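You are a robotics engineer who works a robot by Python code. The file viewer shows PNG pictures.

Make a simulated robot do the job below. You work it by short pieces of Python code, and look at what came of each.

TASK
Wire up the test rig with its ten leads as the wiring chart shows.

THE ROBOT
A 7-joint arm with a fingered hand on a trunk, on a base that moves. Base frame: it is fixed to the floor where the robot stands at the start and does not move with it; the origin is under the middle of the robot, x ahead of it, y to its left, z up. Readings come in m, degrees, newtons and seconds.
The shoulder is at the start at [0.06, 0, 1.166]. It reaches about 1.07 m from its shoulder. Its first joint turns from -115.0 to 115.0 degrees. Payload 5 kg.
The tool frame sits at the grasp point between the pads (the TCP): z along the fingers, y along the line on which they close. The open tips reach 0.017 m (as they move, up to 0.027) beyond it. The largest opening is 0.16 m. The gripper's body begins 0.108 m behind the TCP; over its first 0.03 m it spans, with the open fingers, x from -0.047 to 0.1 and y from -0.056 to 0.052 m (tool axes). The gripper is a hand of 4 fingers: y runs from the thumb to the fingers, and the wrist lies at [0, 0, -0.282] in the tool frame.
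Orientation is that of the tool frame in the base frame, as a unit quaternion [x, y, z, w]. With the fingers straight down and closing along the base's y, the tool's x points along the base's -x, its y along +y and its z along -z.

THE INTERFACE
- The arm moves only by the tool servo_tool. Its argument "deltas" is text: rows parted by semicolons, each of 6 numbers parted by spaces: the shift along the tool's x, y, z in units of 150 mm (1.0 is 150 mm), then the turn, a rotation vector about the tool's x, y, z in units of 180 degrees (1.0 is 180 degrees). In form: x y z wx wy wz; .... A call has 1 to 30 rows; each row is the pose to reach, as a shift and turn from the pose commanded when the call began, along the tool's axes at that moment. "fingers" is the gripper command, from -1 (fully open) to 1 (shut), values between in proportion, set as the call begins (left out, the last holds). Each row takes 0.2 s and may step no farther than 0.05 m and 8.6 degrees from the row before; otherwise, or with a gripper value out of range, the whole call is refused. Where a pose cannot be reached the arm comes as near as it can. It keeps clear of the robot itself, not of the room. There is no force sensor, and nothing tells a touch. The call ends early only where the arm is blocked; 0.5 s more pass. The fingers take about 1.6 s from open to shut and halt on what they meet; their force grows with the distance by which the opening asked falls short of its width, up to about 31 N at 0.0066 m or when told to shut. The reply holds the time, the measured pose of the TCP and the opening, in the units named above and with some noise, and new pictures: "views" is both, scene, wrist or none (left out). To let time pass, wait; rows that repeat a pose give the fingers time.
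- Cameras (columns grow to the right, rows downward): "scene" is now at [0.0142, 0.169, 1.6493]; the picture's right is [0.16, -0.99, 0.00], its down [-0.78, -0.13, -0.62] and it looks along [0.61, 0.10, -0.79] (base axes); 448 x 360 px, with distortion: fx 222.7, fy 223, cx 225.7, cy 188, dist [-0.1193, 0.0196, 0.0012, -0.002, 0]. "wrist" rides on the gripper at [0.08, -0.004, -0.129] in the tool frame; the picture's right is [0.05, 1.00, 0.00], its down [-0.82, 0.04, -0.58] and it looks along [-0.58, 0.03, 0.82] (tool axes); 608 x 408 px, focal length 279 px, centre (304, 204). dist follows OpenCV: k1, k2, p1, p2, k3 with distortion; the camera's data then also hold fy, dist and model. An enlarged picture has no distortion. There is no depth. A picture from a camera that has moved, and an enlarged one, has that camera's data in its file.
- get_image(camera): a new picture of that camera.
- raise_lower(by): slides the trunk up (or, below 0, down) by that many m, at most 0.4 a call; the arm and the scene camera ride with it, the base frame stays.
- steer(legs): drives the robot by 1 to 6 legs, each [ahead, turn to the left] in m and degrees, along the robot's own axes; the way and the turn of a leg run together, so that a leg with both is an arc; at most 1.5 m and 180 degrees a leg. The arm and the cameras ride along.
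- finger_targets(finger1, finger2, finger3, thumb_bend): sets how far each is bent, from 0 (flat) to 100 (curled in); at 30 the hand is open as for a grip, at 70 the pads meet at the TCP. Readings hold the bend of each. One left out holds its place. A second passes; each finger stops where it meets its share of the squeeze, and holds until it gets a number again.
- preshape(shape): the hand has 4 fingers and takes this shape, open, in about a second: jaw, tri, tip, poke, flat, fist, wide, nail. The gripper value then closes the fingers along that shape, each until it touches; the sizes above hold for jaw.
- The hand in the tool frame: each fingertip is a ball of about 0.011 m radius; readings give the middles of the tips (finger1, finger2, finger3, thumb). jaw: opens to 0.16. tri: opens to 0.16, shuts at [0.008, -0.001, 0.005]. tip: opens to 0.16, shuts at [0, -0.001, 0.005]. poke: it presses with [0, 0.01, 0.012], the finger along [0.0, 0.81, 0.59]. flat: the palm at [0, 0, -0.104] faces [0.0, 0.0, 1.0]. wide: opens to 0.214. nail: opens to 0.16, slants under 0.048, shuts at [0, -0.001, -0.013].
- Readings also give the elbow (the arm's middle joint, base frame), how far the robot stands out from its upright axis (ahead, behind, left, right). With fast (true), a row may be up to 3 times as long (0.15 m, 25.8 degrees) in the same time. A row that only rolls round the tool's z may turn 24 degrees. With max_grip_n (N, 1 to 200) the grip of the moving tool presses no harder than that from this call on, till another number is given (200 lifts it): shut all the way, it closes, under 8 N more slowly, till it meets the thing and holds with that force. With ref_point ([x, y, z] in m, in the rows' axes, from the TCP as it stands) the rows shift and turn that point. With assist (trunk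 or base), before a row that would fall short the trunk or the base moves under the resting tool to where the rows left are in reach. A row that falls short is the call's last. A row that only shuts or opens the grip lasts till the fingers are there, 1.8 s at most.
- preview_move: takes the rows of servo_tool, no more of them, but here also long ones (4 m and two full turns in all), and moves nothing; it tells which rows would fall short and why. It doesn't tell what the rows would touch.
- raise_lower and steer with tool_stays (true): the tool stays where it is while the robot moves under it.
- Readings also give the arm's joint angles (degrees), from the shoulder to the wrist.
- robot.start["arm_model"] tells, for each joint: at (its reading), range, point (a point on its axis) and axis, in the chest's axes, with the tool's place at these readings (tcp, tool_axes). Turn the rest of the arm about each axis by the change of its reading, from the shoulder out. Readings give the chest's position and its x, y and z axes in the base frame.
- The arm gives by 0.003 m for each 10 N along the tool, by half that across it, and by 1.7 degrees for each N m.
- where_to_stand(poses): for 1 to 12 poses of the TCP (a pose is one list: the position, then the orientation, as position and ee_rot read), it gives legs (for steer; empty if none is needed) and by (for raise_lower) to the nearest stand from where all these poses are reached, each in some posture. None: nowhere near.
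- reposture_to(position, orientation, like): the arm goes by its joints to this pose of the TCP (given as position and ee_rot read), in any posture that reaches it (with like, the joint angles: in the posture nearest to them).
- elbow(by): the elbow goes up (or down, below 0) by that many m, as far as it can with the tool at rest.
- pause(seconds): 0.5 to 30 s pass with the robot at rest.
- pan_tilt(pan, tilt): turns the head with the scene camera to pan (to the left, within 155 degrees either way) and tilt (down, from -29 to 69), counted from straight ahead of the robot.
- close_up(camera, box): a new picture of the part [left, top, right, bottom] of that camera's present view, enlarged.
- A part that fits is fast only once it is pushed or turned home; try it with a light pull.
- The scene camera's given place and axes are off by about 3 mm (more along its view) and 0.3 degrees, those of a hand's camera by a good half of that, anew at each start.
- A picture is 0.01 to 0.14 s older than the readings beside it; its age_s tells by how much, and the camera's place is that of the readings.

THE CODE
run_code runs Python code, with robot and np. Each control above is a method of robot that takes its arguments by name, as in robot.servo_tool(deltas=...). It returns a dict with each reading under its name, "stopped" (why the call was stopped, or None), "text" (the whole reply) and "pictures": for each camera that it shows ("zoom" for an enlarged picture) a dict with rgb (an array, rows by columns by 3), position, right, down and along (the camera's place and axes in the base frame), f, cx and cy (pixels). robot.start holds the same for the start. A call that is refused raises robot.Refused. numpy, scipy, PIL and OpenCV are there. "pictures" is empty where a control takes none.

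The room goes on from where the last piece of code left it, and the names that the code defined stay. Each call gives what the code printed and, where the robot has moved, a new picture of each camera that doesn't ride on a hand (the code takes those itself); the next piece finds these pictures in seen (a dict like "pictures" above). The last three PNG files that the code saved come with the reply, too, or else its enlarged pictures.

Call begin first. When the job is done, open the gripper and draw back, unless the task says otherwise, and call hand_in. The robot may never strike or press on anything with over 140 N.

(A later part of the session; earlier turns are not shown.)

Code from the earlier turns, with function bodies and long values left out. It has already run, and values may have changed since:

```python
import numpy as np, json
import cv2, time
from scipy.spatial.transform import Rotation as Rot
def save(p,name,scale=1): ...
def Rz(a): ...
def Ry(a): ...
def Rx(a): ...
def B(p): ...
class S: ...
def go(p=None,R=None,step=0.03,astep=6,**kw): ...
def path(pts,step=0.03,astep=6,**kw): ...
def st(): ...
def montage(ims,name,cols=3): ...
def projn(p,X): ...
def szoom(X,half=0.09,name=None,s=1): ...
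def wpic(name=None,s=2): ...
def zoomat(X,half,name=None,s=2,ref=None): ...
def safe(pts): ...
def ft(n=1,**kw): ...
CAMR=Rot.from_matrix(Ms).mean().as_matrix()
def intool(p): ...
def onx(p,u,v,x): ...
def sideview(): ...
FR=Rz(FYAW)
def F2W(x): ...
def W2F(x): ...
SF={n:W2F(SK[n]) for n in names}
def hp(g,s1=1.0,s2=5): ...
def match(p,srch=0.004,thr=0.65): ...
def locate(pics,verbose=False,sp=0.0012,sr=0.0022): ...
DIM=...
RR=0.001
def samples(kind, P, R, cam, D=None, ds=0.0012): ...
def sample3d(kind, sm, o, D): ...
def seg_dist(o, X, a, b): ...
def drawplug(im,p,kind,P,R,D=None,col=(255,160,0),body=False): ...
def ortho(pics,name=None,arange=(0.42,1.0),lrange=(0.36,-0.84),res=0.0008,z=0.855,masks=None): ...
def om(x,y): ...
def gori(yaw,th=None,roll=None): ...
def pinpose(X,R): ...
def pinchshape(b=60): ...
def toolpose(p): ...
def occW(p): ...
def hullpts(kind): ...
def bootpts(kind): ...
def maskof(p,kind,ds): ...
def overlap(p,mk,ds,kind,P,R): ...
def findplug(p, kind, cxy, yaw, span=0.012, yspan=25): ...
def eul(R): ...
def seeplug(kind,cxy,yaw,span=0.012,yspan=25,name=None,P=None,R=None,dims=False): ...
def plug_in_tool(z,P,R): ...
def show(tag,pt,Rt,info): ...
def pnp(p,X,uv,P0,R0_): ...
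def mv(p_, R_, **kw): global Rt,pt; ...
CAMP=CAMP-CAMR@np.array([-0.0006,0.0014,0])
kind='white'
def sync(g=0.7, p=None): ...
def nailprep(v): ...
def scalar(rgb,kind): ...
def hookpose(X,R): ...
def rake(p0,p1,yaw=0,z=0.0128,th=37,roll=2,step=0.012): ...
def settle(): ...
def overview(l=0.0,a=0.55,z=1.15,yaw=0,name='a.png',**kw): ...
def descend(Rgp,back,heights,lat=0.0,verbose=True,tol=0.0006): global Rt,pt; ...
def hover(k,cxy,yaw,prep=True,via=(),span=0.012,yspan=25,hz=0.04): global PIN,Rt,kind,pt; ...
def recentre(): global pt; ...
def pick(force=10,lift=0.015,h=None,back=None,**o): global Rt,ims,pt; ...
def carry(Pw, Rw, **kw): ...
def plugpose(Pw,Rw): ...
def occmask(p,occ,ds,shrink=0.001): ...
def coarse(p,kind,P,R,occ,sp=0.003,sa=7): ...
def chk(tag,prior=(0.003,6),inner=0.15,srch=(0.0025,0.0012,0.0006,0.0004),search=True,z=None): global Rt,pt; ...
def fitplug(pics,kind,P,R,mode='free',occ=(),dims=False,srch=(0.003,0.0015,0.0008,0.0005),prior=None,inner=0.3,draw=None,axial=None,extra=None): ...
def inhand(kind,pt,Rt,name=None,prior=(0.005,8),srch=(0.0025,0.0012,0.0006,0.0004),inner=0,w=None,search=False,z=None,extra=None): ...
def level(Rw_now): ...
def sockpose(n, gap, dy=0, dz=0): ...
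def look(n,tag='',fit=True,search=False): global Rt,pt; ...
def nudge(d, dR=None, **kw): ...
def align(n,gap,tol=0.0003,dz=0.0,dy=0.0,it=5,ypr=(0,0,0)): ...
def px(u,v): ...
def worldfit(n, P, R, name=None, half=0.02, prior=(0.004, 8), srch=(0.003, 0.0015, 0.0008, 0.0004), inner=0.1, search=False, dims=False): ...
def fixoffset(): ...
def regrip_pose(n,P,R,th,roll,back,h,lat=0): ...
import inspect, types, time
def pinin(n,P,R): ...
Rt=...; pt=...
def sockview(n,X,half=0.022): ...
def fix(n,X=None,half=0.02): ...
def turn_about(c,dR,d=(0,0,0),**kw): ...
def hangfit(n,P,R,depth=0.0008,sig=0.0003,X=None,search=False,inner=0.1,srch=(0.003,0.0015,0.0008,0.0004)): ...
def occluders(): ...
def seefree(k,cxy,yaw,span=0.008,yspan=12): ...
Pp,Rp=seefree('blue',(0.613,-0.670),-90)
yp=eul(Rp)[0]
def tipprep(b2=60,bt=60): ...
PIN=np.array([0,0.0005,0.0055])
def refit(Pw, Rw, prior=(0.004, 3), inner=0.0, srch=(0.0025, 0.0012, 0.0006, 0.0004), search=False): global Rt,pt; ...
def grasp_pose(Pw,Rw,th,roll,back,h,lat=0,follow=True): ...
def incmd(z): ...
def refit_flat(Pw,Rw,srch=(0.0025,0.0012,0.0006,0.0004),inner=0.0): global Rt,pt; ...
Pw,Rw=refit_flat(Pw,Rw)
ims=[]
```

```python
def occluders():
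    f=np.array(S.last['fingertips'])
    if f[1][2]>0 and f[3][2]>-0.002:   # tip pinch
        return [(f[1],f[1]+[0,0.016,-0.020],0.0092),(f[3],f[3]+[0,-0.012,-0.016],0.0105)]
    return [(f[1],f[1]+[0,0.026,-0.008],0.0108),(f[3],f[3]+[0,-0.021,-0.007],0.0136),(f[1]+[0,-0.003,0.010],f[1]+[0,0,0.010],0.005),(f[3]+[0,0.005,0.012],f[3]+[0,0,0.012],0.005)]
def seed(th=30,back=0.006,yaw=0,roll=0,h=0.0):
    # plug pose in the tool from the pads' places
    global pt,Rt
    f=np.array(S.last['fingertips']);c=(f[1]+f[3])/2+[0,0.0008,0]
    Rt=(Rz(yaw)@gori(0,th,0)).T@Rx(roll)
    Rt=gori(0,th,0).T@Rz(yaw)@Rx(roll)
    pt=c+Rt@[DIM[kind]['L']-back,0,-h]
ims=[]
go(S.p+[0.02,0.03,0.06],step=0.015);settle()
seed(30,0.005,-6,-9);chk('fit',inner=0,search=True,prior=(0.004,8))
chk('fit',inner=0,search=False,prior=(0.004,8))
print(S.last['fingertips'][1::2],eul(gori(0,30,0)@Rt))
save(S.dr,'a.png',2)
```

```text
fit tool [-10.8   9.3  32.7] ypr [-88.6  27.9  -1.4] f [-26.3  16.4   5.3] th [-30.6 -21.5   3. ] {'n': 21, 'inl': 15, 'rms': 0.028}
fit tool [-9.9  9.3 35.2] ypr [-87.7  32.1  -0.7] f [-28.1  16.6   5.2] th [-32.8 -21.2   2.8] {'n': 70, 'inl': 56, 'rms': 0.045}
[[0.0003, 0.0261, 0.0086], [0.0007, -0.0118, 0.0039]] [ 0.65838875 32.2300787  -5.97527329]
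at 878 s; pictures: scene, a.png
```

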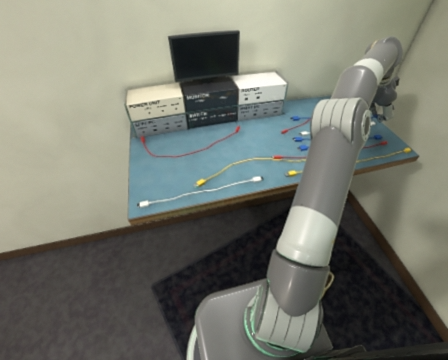

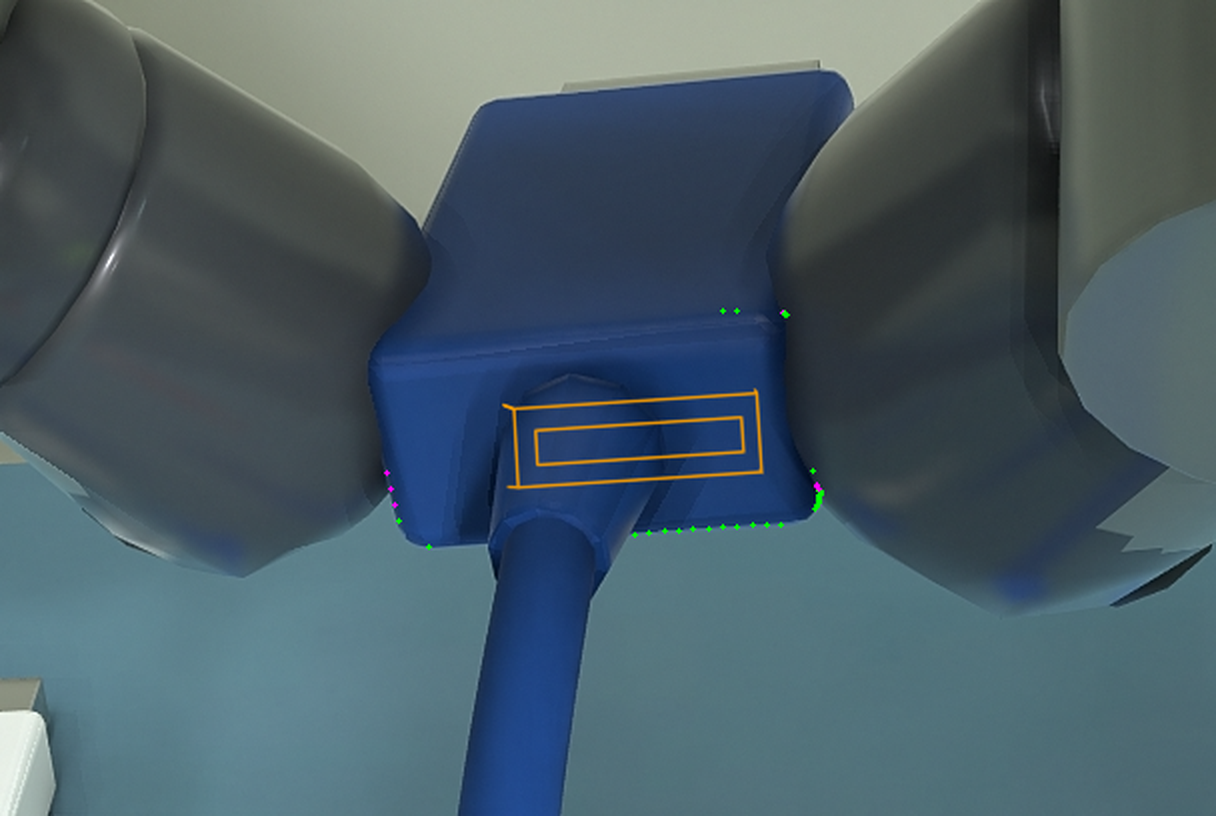

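```python
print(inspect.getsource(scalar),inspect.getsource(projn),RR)
_EM={}
def edgemodel(k):
    if k in _EM: return _EM[k]
    D=DIM[k]
    if k!='red':
        c=np.array([-D['L']/2,0,0]);hf=np.array([D['L'],D['W'],D['H']])/2-RR;X=[];N1=[];N2=[];E=[];I=np.eye(3)
        for ax in range(3):
            a1,a2=[j for j in range(3) if j!=ax]
            for s1 in(-1,1):
                for s2 in(-1,1):
                    for t in np.linspace(-0.95,0.95,max(3,int(2*hf[ax]/0.001))):
                        X.append(c+I[ax]*t*hf[ax]+I[a1]*s1*hf[a1]+I[a2]*s2*hf[a2]);N1.append(I[a1]*s1);N2.append(I[a2]*s2);E.append(I[ax])
    else:
        X=[];N1=[];N2=[];E=[];r=D['W']/2-RR*0.6
        for sx,x in((1,-RR*0.6),(-1,-D['L']+RR*0.6)):
            for a in np.radians(np.arange(0,360,9)):
                rad=np.array([0,np.cos(a),np.sin(a)]);X.append(rad*r+[x,0,0]);N1.append([sx,0,0]);N2.append(rad);E.append(np.cross([1,0,0],rad))
    _EM[k]=tuple(np.array(a,float) for a in(X,N1,N2,E));return _EM[k]
def vis_edges(k,P,R,cam,sph):
    X0,N1,N2,E=edgemodel(k);D=DIM[k];o=R.T@(cam-P);v=o-X0;vn=np.linalg.norm(v,axis=1);rr=RR if k!='red' else RR*0.6
    d1=(N1*v).sum(1);d2=(N2*v).sum(1);f1=d1>rr;f2=d2>rr;sil=f1^f2;inn=f1&f2&(np.minimum(d1,d2)>0.2*vn)
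    n=np.cross(E,v);n/=np.linalg.norm(n,axis=1)[:,None]+1e-12;nm=(N1+N2)/2**.5;n*=np.sign((n*nm).sum(1))[:,None]
    x=X0+rr*np.where(sil[:,None],n,nm);m=sil|inn;x,n,sil=x[m],n[m],sil[m]
    if k=='red':
        r=D['W']/2;u=o.copy();u[0]=0;d=np.linalg.norm(u);u/=d;ts=np.linspace(0.05,0.95,24)
        for s in(-1,1):
            nn=s*np.cross([1,0,0],u)*np.sqrt(1-(r/d)**2)+u*r/d
            x=np.r_[x,np.outer(-ts*D['L'],[1,0,0])+r*nn];n=np.r_[n,np.tile(nn,(24,1))];sil=np.r_[sil,np.ones(24,bool)]
    C=np.r_[(sph[:,:3]-P)@R,[[-D['L']-0.003,0,0],[-D['L']-0.007,0,0],[-D['L']-0.012,0,0],[-D['L']-0.017,0,0]]];Rr=np.r_[sph[:,3],[0.0037,0.0033,0.003,0.003]]
    d=x-o;L2=(d*d).sum(1);t=np.clip(d@(C-o).T/L2[:,None],0,1)
    dist=np.linalg.norm(o+t[...,None]*d[:,None]-C,axis=2);ok=(dist>Rr).all(1)
    return P+x[ok]@R.T,n[ok]@R.T,sil[ok]
def spheres(occ): return np.array([np.r_[a+(b-a)*t,r] for a,b,r in occ for t in(0,0.33,0.66,1)]).reshape(-1,4)
def coarse(p,k,P,R,occ,sp=(0.003,0.002,0.002),sa=(6,6,6),it=(7,6,5),n=110,seed_=0):
    sph=spheres(occ);sc0=scalar(p['rgb'],k).astype(np.float32);lg=np.log(p['rgb'].astype(np.float32)+25)*70
    c=np.array([-DIM[k]['L']+0.008,0,0]);C0=P+R@c;sc=np.r_[np.ones(3)*sp,np.ones(3)*sa].astype(float)
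    if k=='red': sc[3]=1e-6
    mpp=((C0-p['position'])@p['along'])/p['f'];h,w=sc0.shape
    def pose(x):
        x=x*sc;Rn=R@Rot.from_rotvec(x[3:],degrees=True).as_matrix();return C0+R@x[:3]-Rn@c,Rn
    rng=np.random.default_rng(seed_);mu=np.zeros(6);Cv=np.eye(6)
    for sg_mm,its in zip((0.9,0.45,0.2),it):
        sg=sg_mm*1e-3/mpp;A=cv2.GaussianBlur(np.dstack([sc0,lg]),(0,0),sg);Gy,Gx=np.gradient(A,axis=(0,1));Gx*=sg*2.5;Gy*=sg*2.5
        def f(x):
            Pn,Rn=pose(x);X,N,sil=vis_edges(k,Pn,Rn,p['position'],sph)
            if len(X)<5: return 1e3
            uv=projn(p,X);n2=projn(p,X+N*1e-4)-uv;n2/=np.linalg.norm(n2,axis=1)[:,None]
            m=(uv[:,0]>1)&(uv[:,0]<w-2)&(uv[:,1]>1)&(uv[:,1]<h-2);uv,n2,sil=uv[m],n2[m],sil[m];i=np.round(uv).astype(int)
            gx,gy=Gx[i[:,1],i[:,0]],Gy[i[:,1],i[:,0]];g=gx*n2[:,:1]+gy*n2[:,1:];gt=-gx*n2[:,1:]+gy*n2[:,:1]
            a=np.maximum(np.linalg.norm(g[:,1:],axis=1)-np.linalg.norm(gt[:,1:],axis=1),0)
            s=np.where(sil,0.6*np.tanh((-g[:,0]-0.5*abs(gt[:,0]))/35)+0.4*np.tanh(a/45),0.35*np.tanh(a/25))
            wgt=np.where(sil,1,0.35)
            return -(s.sum()-0.2*wgt.sum())+0.5*(x@x)
        for _ in range(its):
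            Z=rng.multivariate_normal(mu,Cv,n);Z[0]=mu;v=np.array([f(x) for x in Z]);El=Z[np.argsort(v)[:12]]
            Cv=0.45*Cv+0.55*((El-mu).T@(El-mu)/len(El));mu=El.mean(0)
    S.cs=-f(mu)
    return pose(mu)
def occluders():
    f=np.array(S.last['fingertips'])
    if f[1][2]>0 and f[3][2]>-0.002:   # tip pinch
        return [(f[1],f[1]+[0,0.016,-0.020],0.0105),(f[3],f[3]+[0,-0.012,-0.016],0.012)]
    return [(f[1],f[1]+[0,0.026,-0.008],0.0108),(f[3],f[3]+[0,-0.021,-0.007],0.0136),(f[1]+[0,-0.003,0.010],f[1]+[0,0,0.010],0.005),(f[3]+[0,0.005,0.012],f[3]+[0,0,0.012],0.005)]
ims=[];t0=time.time()
seed(30,0.006,0,-5);w=wpic();t,R=toolpose(w);zz=zoomat(t+R@(pt-Rt@[0.012,0,0]),0.02,ref=w,s=1)
for a in [(30,0.006,0,-5),(33,0.008,-6,-9),(27,0.004,3,0)]:
    seed(*a);chk('fit',inner=0,search=True,prior=(0.004,8),z=zz);print(S.cs,eul(gori(0,30,0)@Rt).round(1),time.time()-t0)
montage(ims,'a.png',2)
```

```text
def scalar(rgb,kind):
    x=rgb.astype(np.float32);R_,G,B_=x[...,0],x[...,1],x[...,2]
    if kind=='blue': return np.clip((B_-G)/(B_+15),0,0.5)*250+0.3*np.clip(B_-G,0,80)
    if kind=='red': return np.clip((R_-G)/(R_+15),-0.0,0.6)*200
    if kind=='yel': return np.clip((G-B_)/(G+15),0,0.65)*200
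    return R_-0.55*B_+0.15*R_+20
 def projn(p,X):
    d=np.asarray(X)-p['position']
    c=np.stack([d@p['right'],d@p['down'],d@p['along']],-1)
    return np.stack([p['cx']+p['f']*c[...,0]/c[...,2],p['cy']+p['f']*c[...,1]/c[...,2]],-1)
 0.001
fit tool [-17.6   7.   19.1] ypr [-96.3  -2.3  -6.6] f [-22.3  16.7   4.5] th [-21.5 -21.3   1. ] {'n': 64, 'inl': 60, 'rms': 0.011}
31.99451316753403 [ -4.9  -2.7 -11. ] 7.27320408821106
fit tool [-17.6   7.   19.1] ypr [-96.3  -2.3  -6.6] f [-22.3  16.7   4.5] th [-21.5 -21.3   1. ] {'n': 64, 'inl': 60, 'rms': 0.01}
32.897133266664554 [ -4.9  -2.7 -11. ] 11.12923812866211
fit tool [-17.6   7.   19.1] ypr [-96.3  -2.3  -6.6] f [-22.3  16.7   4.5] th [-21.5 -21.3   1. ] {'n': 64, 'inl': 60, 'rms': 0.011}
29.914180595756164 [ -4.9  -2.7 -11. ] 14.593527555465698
at 878 s; pictures: a.png
```

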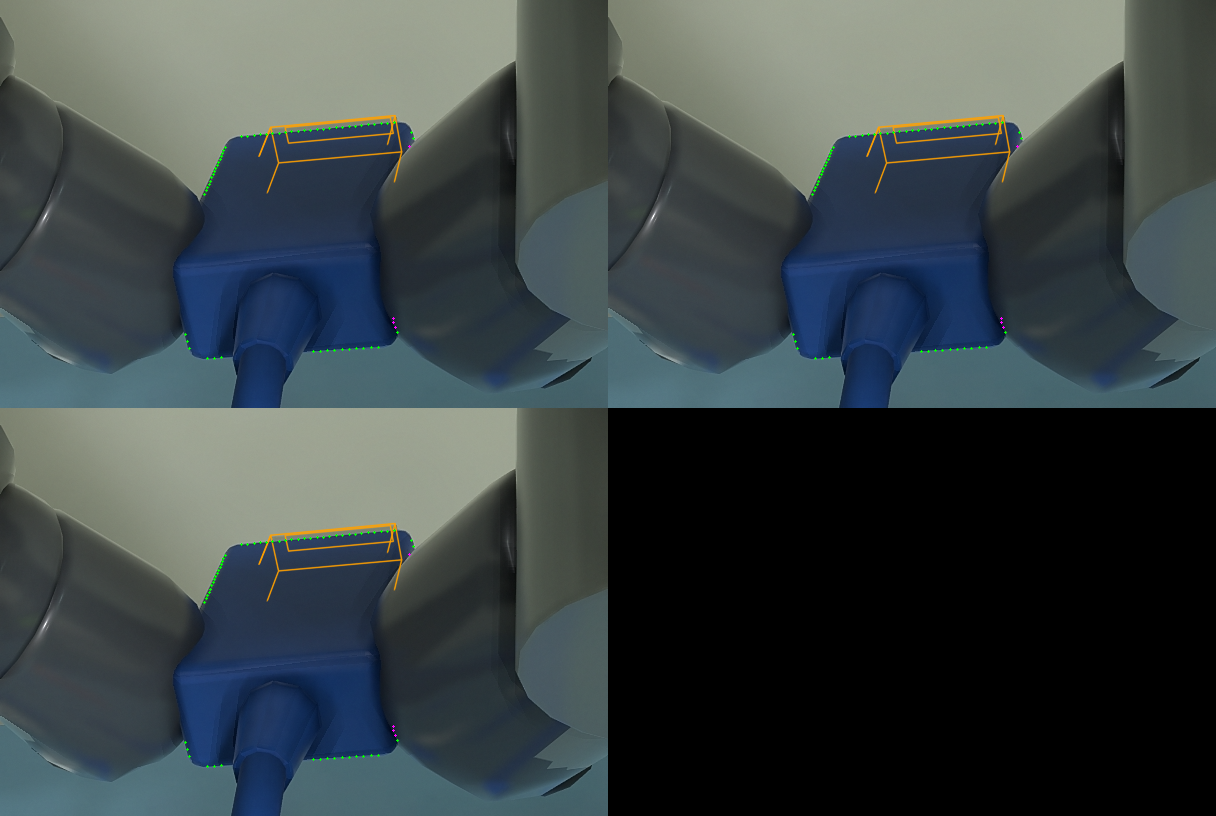

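```python
ims=[];S.inner=0
tgt=sockpose('SW_LV',0.020)
pts=[(np.array([0.64,-0.50,1.04]),gori(-80,30,5)),(np.array([0.62,-0.25,1.10]),gori(-45,28,8)),(np.array([0.70,0.02,1.0]),tgt[1]),(tgt[0]+[-0.03,0,0.03],tgt[1]),tgt]
if safe(pts):
    path(pts,step=0.025);print(S.last['fingertips'][1::2])
    tip,ang=look('SW_LV','arrive',search=True);save(S.dr,'a.png',1);save(S.w,'w.png');st()
```

```text
[[0.0003, 0.0261, 0.0086], [0.0007, -0.0118, 0.0039]]
arrive tip [-18.52   0.22   3.79] ypr [0.1 0.2 0.6] f3 gap 27.0 hand-cmd [3.2 0.3 2.7] in hand [-16.6   7.2  17.3] N 29 (58, 63)
t 886.8 p [0.8029 0.0541 0.8835] err mm [ 3.7 -1.7  2.1] rot err [ 0.11 -0.11  0.03] w 0.1277 q [-9.7, 22.2, -13.5, 93.2, 16.3, 47.3, -124.3] trunk [-0.515, 0.475]
at 887 s; pictures: scene, a.png, w.png
```

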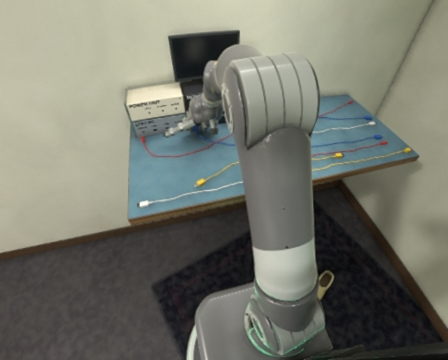

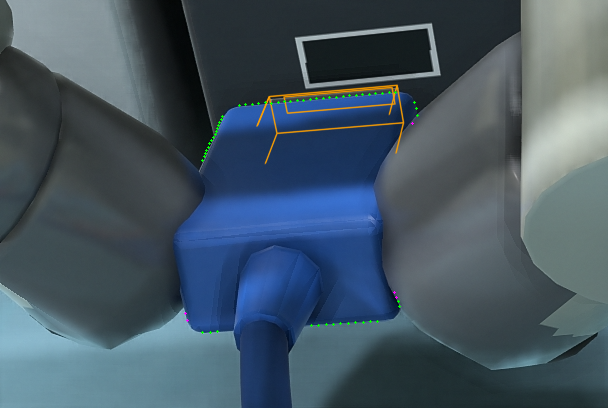

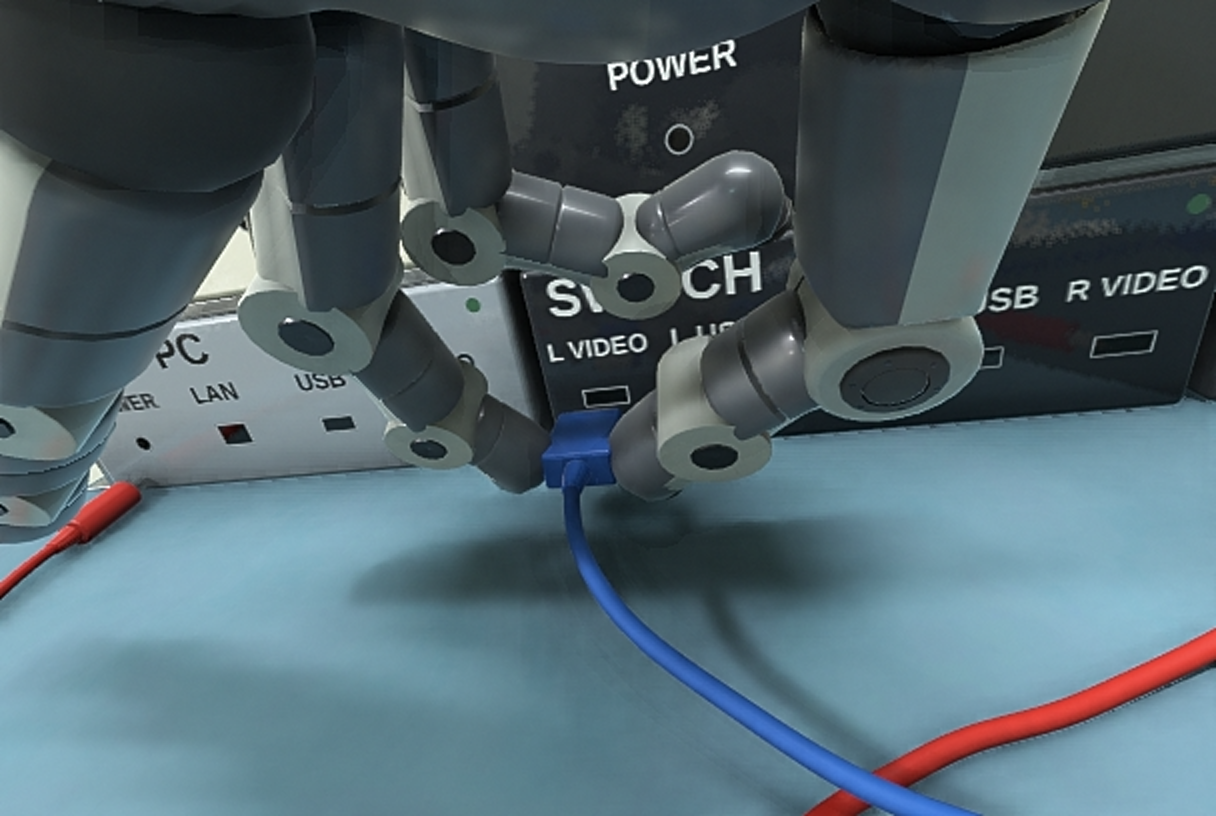

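```python
ims=[]
fixoffset()
align('SW_LV',0.005,tol=0.0005,dz=0.0003,it=4)
tip,ang=look('SW_LV','start');ims.append(S.dr)
for x in (-0.002,0.0005,0.003):
    nudge([x-tip[0],-tip[1]*0.7,(0.0003-tip[2])*0.7],step=0.002)
    tip,ang=look('SW_LV','x%.1f'%(x*1000));ims.append(S.dr);print(S.last['fingertips'][1::2])
montage(ims,'a.png',2)
```

```text
align tip [-18.65   0.22   3.87] ypr [0.3 0.2 0.6] f3 gap 27.0 hand-cmd [-0.1 -0.   0. ] in hand [-16.6   7.2  17.2] N 29 (56, 64)
align tip [-4.4   1.6  -1.81] ypr [ 0.7 -0.6  0.9] f3 gap 14.4 hand-cmd [-1.1  1.  -1.5] in hand [-17.7   7.5  18.7] N 23 (55, 62)
align tip [-4.4   0.03  0.18] ypr [ 0.2 -0.   0. ] f3 gap 14.1 hand-cmd [-0.8  0.9 -1.5] in hand [-17.9   7.5  19. ] N 22 (56, 62)
start tip [-2.72  0.55 -0.49] ypr [-0.2 -1.  -0.2] f3 gap 14.1 hand-cmd [-0.8  1.  -1.5] in hand [-19.    7.7  20.6] N 22 (55, 64)
x-2.0 tip [-1.32  0.46  0.17] ypr [-0.1 -1.2 -0.2] f3 gap 13.1 hand-cmd [-0.5  1.1 -1.3] in hand [-19.2   7.8  20.9] N 22 (58, 64)
[[0.0003, 0.0261, 0.0086], [0.0007, -0.0118, 0.0039]]
x0.5 tip [-0.58  0.09  0.05] ypr [-0.1 -1.  -0.2] f3 gap 12.1 hand-cmd [-1.2  1.2 -1.6] in hand [-19.    7.7  20.6] N 22 (56, 62)
[[0.0003, 0.0261, 0.0086], [0.0007, -0.0118, 0.0039]]
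x3.0 tip [ 2.16 -0.57  0.74] ypr [ 0.  -0.7 -0. ] f3 gap 8.6 hand-cmd [-1.4  0.7 -1.4] in hand [-18.6   7.7  19.9] N 22 (57, 65)
[[0.0003, 0.0261, 0.0086], [0.0007, -0.0118, 0.0039]]
at 894 s; pictures: scene, a.png
```

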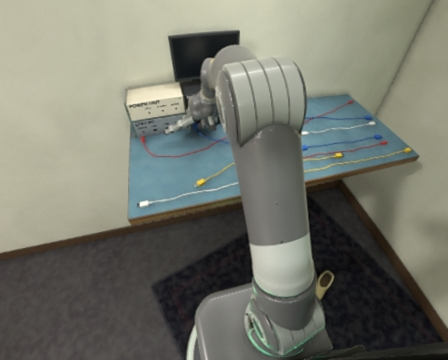

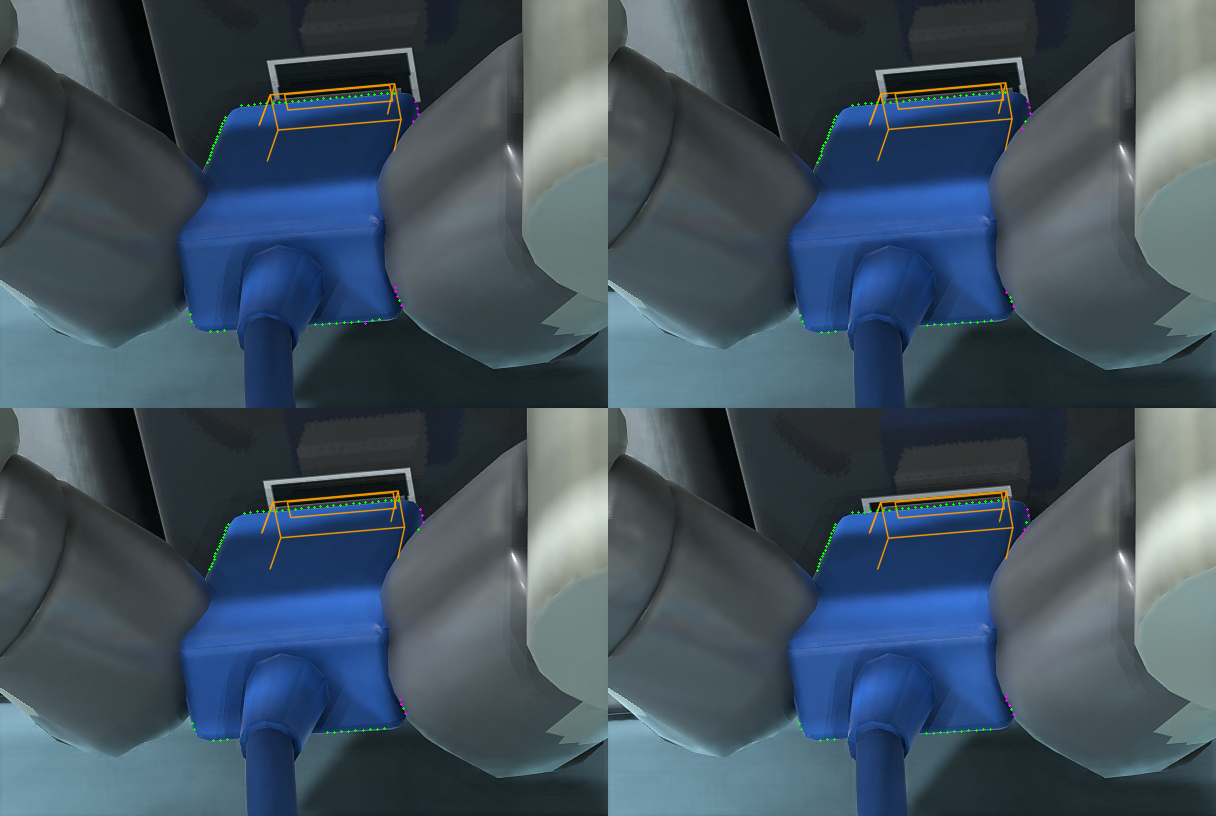

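```python
ims=[]
for k in range(4):
    nudge([0.002,-tip[1]*0.4,0],step=0.002)
    tip,ang=look('SW_LV','p%d'%k);ims.append(S.dr);print(S.last['fingertips'][1::2])
montage(ims,'a.png',2)
```

```text
p0 tip [ 3.31 -0.76  0.96] ypr [-0.8 -0.2 -0.2] f3 gap 6.3 hand-cmd [-1.1  0.6 -1.4] in hand [-17.7   7.7  19.1] N 21 (54, 63)
[[0.0003, 0.0261, 0.0086], [-0.0001, -0.0111, 0.0045]]
p1 tip [ 4.1  -0.53  0.65] ypr [-2.   0.6 -0.7] f3 gap 6.0 hand-cmd [-2.8  0.8 -0.9] in hand [-17.9   7.4  19.9] N 24 (54, 61)
[[0.0003, 0.0261, 0.0086], [0.0005, -0.0107, 0.0032]]
p2 tip [ 2.84 -1.06  1.19] ypr [-4.6  0.9 -0.4] f3 gap 4.6 hand-cmd [-3.5  1.3 -1.4] in hand [-16.1   7.   17.7] N 24 (58, 62)
[[-0.0002, 0.0275, 0.0091], [-0.0002, -0.0096, 0.0022]]
p3 tip [ 5.2   0.69 -0.35] ypr [-2.4  3.5  0.3] f3 gap 1.4 hand-cmd [-2.3  1.5 -1.8] in hand [-15.    7.7  18.1] N 24 (60, 64)
[[-0.0002, 0.0275, 0.0091], [-0.0002, -0.0096, 0.0022]]
at 898 s; pictures: scene, a.png
```

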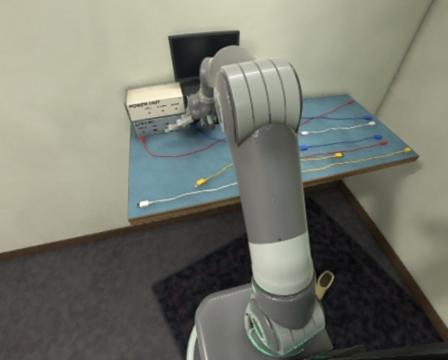

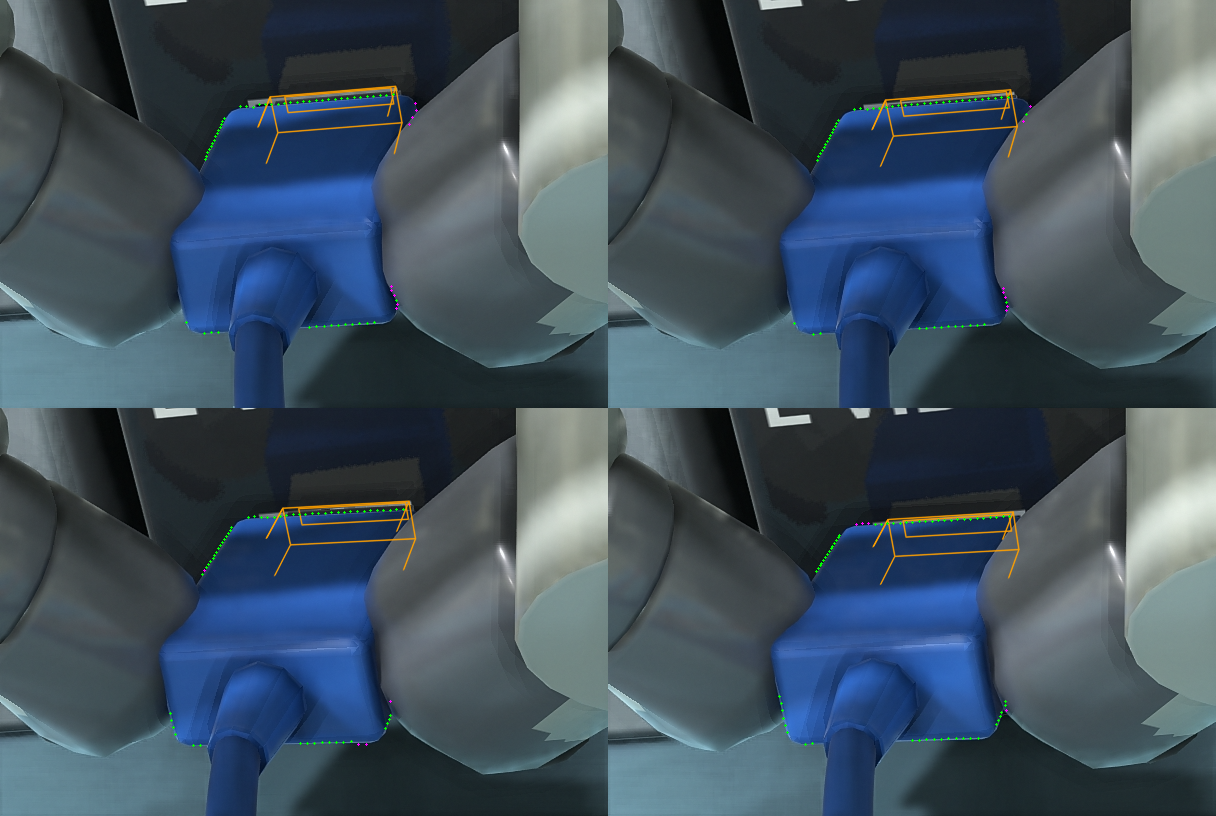

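```python
z=szoom(F2W(SF['SW_LV']+[-0.015,0,0]),0.05,'a.png',2);print(z['position'],z['f']);st()
zoomat(F2W(SF['SW_LV']+[-0.005,0,0.004]),0.01,'z.png')
```

```text
[0.07329956 0.13578904 1.3917    ] 5493.8
t 898.1 p [0.8268 0.0568 0.8826] err mm [-2.6  1.2 -1.2] rot err [0.01 0.34 0.37] w 0.1263 q [-9.9, 26.4, -13.9, 87.0, 13.9, 50.3, -122.5] trunk [-0.515, 0.475]
at 898 s; pictures: a.png, z.png
```

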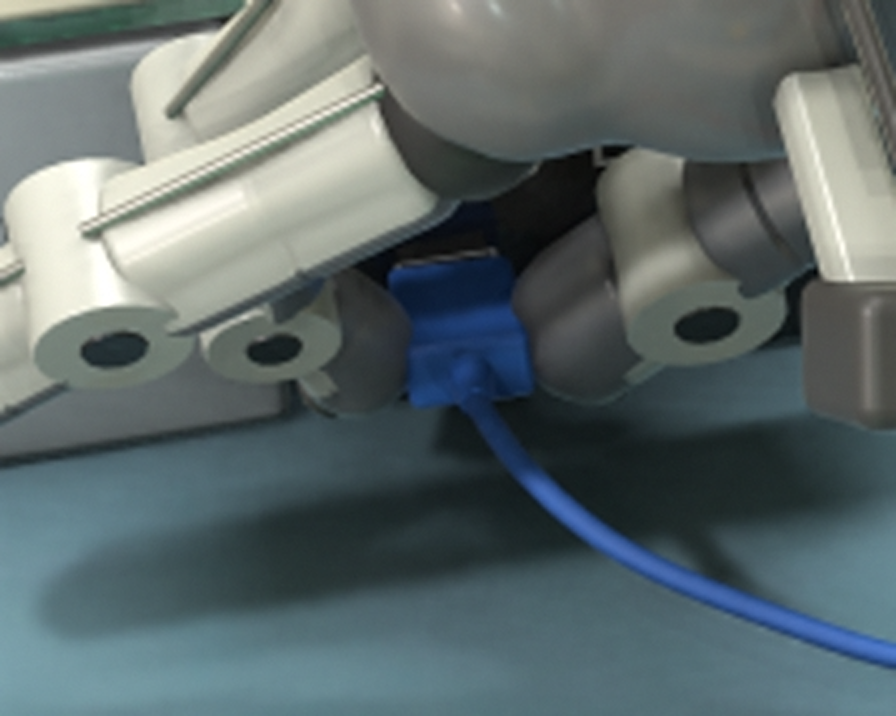

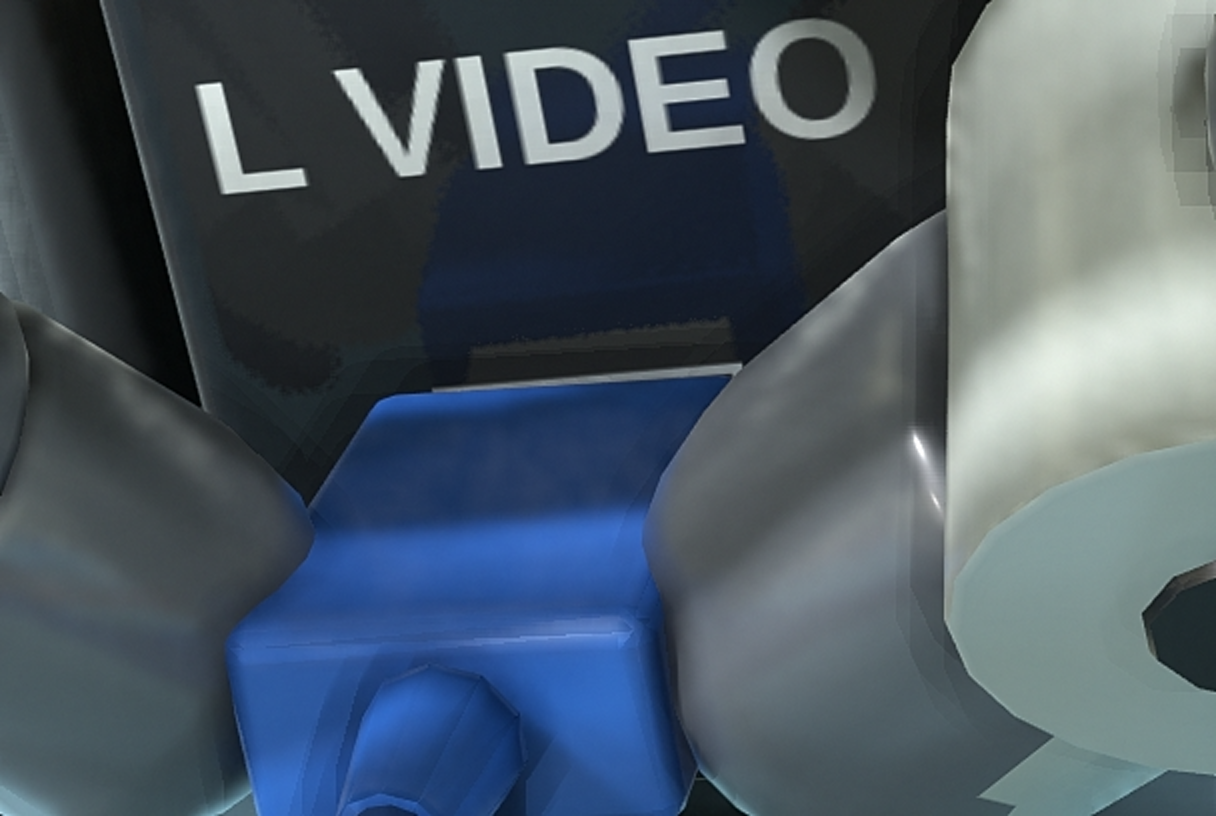

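```python
ims=[]
f=np.array(S.last['fingertips']);c=S.p+S.R@((f[1]+f[3])/2)
turn_about(c,FR@Ry(-6)@FR.T,(0,-0.0008,-0.001),step=0.002,astep=2)
tip,ang=look('SW_LV','tilt',search=True);ims.append(S.dr);print(S.last['fingertips'][1::2])
for k in range(3):
    nudge([0.002,0,0],step=0.002)
    tip,ang=look('SW_LV','p%d'%k);ims.append(S.dr);print(S.last['fingertips'][1::2])
montage(ims,'a.png',2)
```

```text
tilt tip [ 6.1   0.86 -0.19] ypr [-1.7 -0.3  0.1] f3 gap 6.7 hand-cmd [-2.3  1.9 -2.2] in hand [-14.9   7.9  19.3] N 26 (56, 61)
[[-0.0002, 0.0275, 0.0091], [-0.0002, -0.0096, 0.0022]]
p0 tip [ 8.48  1.29 -0.86] ypr [-1.8 -0.9  0.3] f3 gap 5.6 hand-cmd [-3.4  1.5 -2.3] in hand [-15.7   8.5  20.8] N 24 (47, 61)
[[-0.0002, 0.0275, 0.0091], [-0.0002, -0.0096, 0.0022]]
p1 tip [ 9.46  3.48 -0.82] ypr [4.5 0.5 1.5] f3 gap 1.7 hand-cmd [-1.3  0.6 -1.3] in hand [-12.7  10.7  20.1] N 24 (44, 53)
[[-0.0004, 0.0257, 0.008], [-0.0004, -0.0083, 0.0022]]
p2 tip [ 8.33  5.16 -0.46] ypr [7.9 0.4 3. ] f3 gap 1.1 hand-cmd [-2.9  0.6 -1.7] in hand [-11.9  12.1  18.9] N 22 (50, 63)
[[-0.0004, 0.0257, 0.008], [-0.0004, -0.0083, 0.0022]]
at 902 s; pictures: scene, a.png
```

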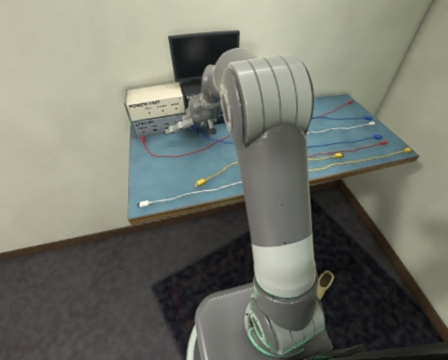

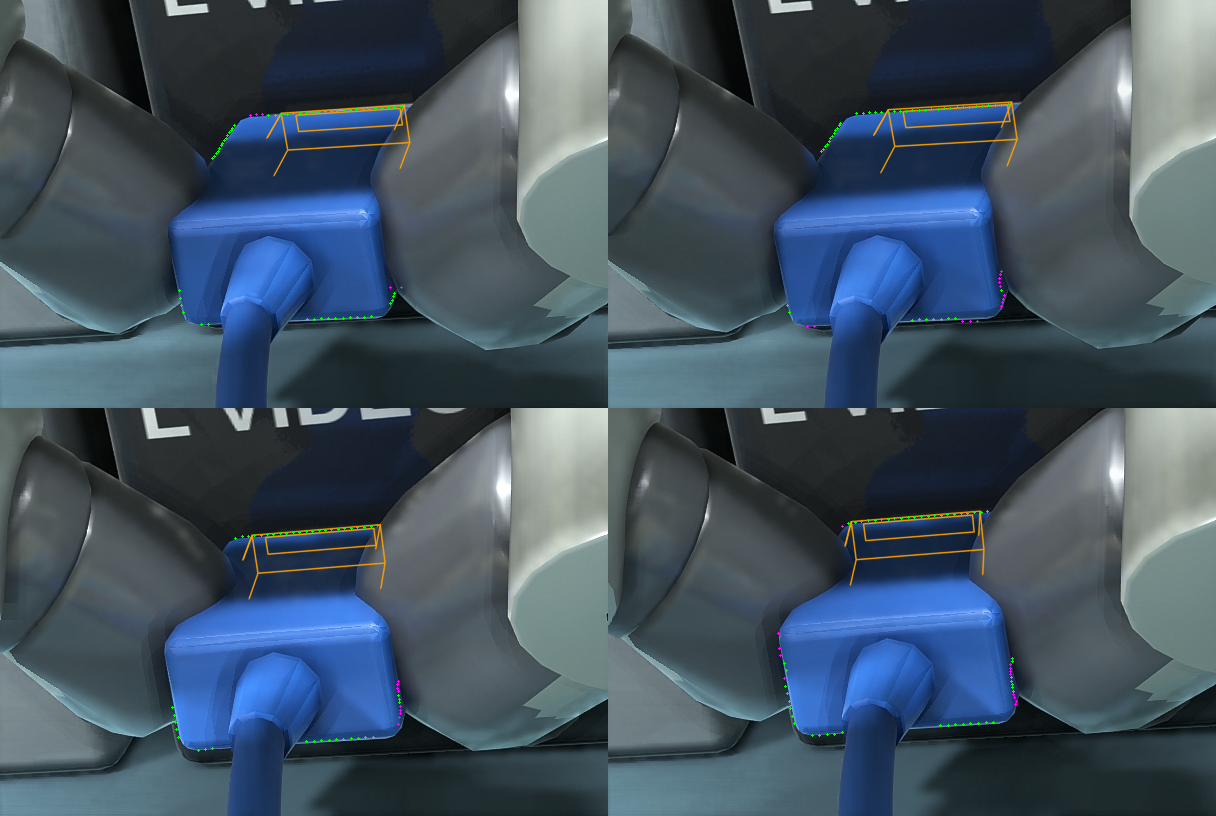

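```python
ims=[];REC=[]
def rec(tag): REC.append(dict(tag=tag,z=S.z,w=S.w,t=S.t,R=S.Rt,f=np.array(S.last['fingertips']),pt=pt.copy(),Rt=Rt.copy(),kind=kind))
rec('pressed')
for k in range(4):
    nudge([-0.003,0,0],step=0.002)
    tip,ang=look('SW_LV','b%d'%k);ims.append(S.dr);print(S.last['fingertips'][1::2]);rec('b%d'%k)
montage(ims,'a.png',2);save(S.z,'z.png',2)
```

```text
b0 tip [6.9  5.72 0.02] ypr [9.4 1.4 3.6] f3 gap 1.7 hand-cmd [-0.3  0.7 -1.4] in hand [-11.2  12.5  18.2] N 24 (51, 62)
[[-0.0004, 0.0257, 0.008], [-0.0004, -0.0083, 0.0022]]
b1 tip [5.14 5.52 0.6 ] ypr [10.   0.7  3.7] f3 gap 2.8 hand-cmd [ 1.8  0.6 -1.7] in hand [-10.9  12.5  17. ] N 23 (54, 61)
[[-0.0004, 0.0257, 0.008], [-0.0004, -0.0083, 0.0022]]
b2 tip [1.15 4.5  1.07] ypr [6.2 1.2 2.6] f3 gap 7.7 hand-cmd [-0.2  1.5 -0.5] in hand [-11.3  10.9  17.8] N 26 (51, 60)
[[-0.0004, 0.0257, 0.008], [-0.0004, -0.0083, 0.0022]]
b3 tip [-1.43  4.7   0.64] ypr [7.6 0.7 3.1] f3 gap 10.5 hand-cmd [ 0.   0.9 -1. ] in hand [-11.5  11.6  18.1] N 26 (45, 59)
[[-0.0004, 0.0257, 0.008], [-0.0004, -0.0083, 0.0022]]
at 907 s; pictures: scene, a.png, z.png
```

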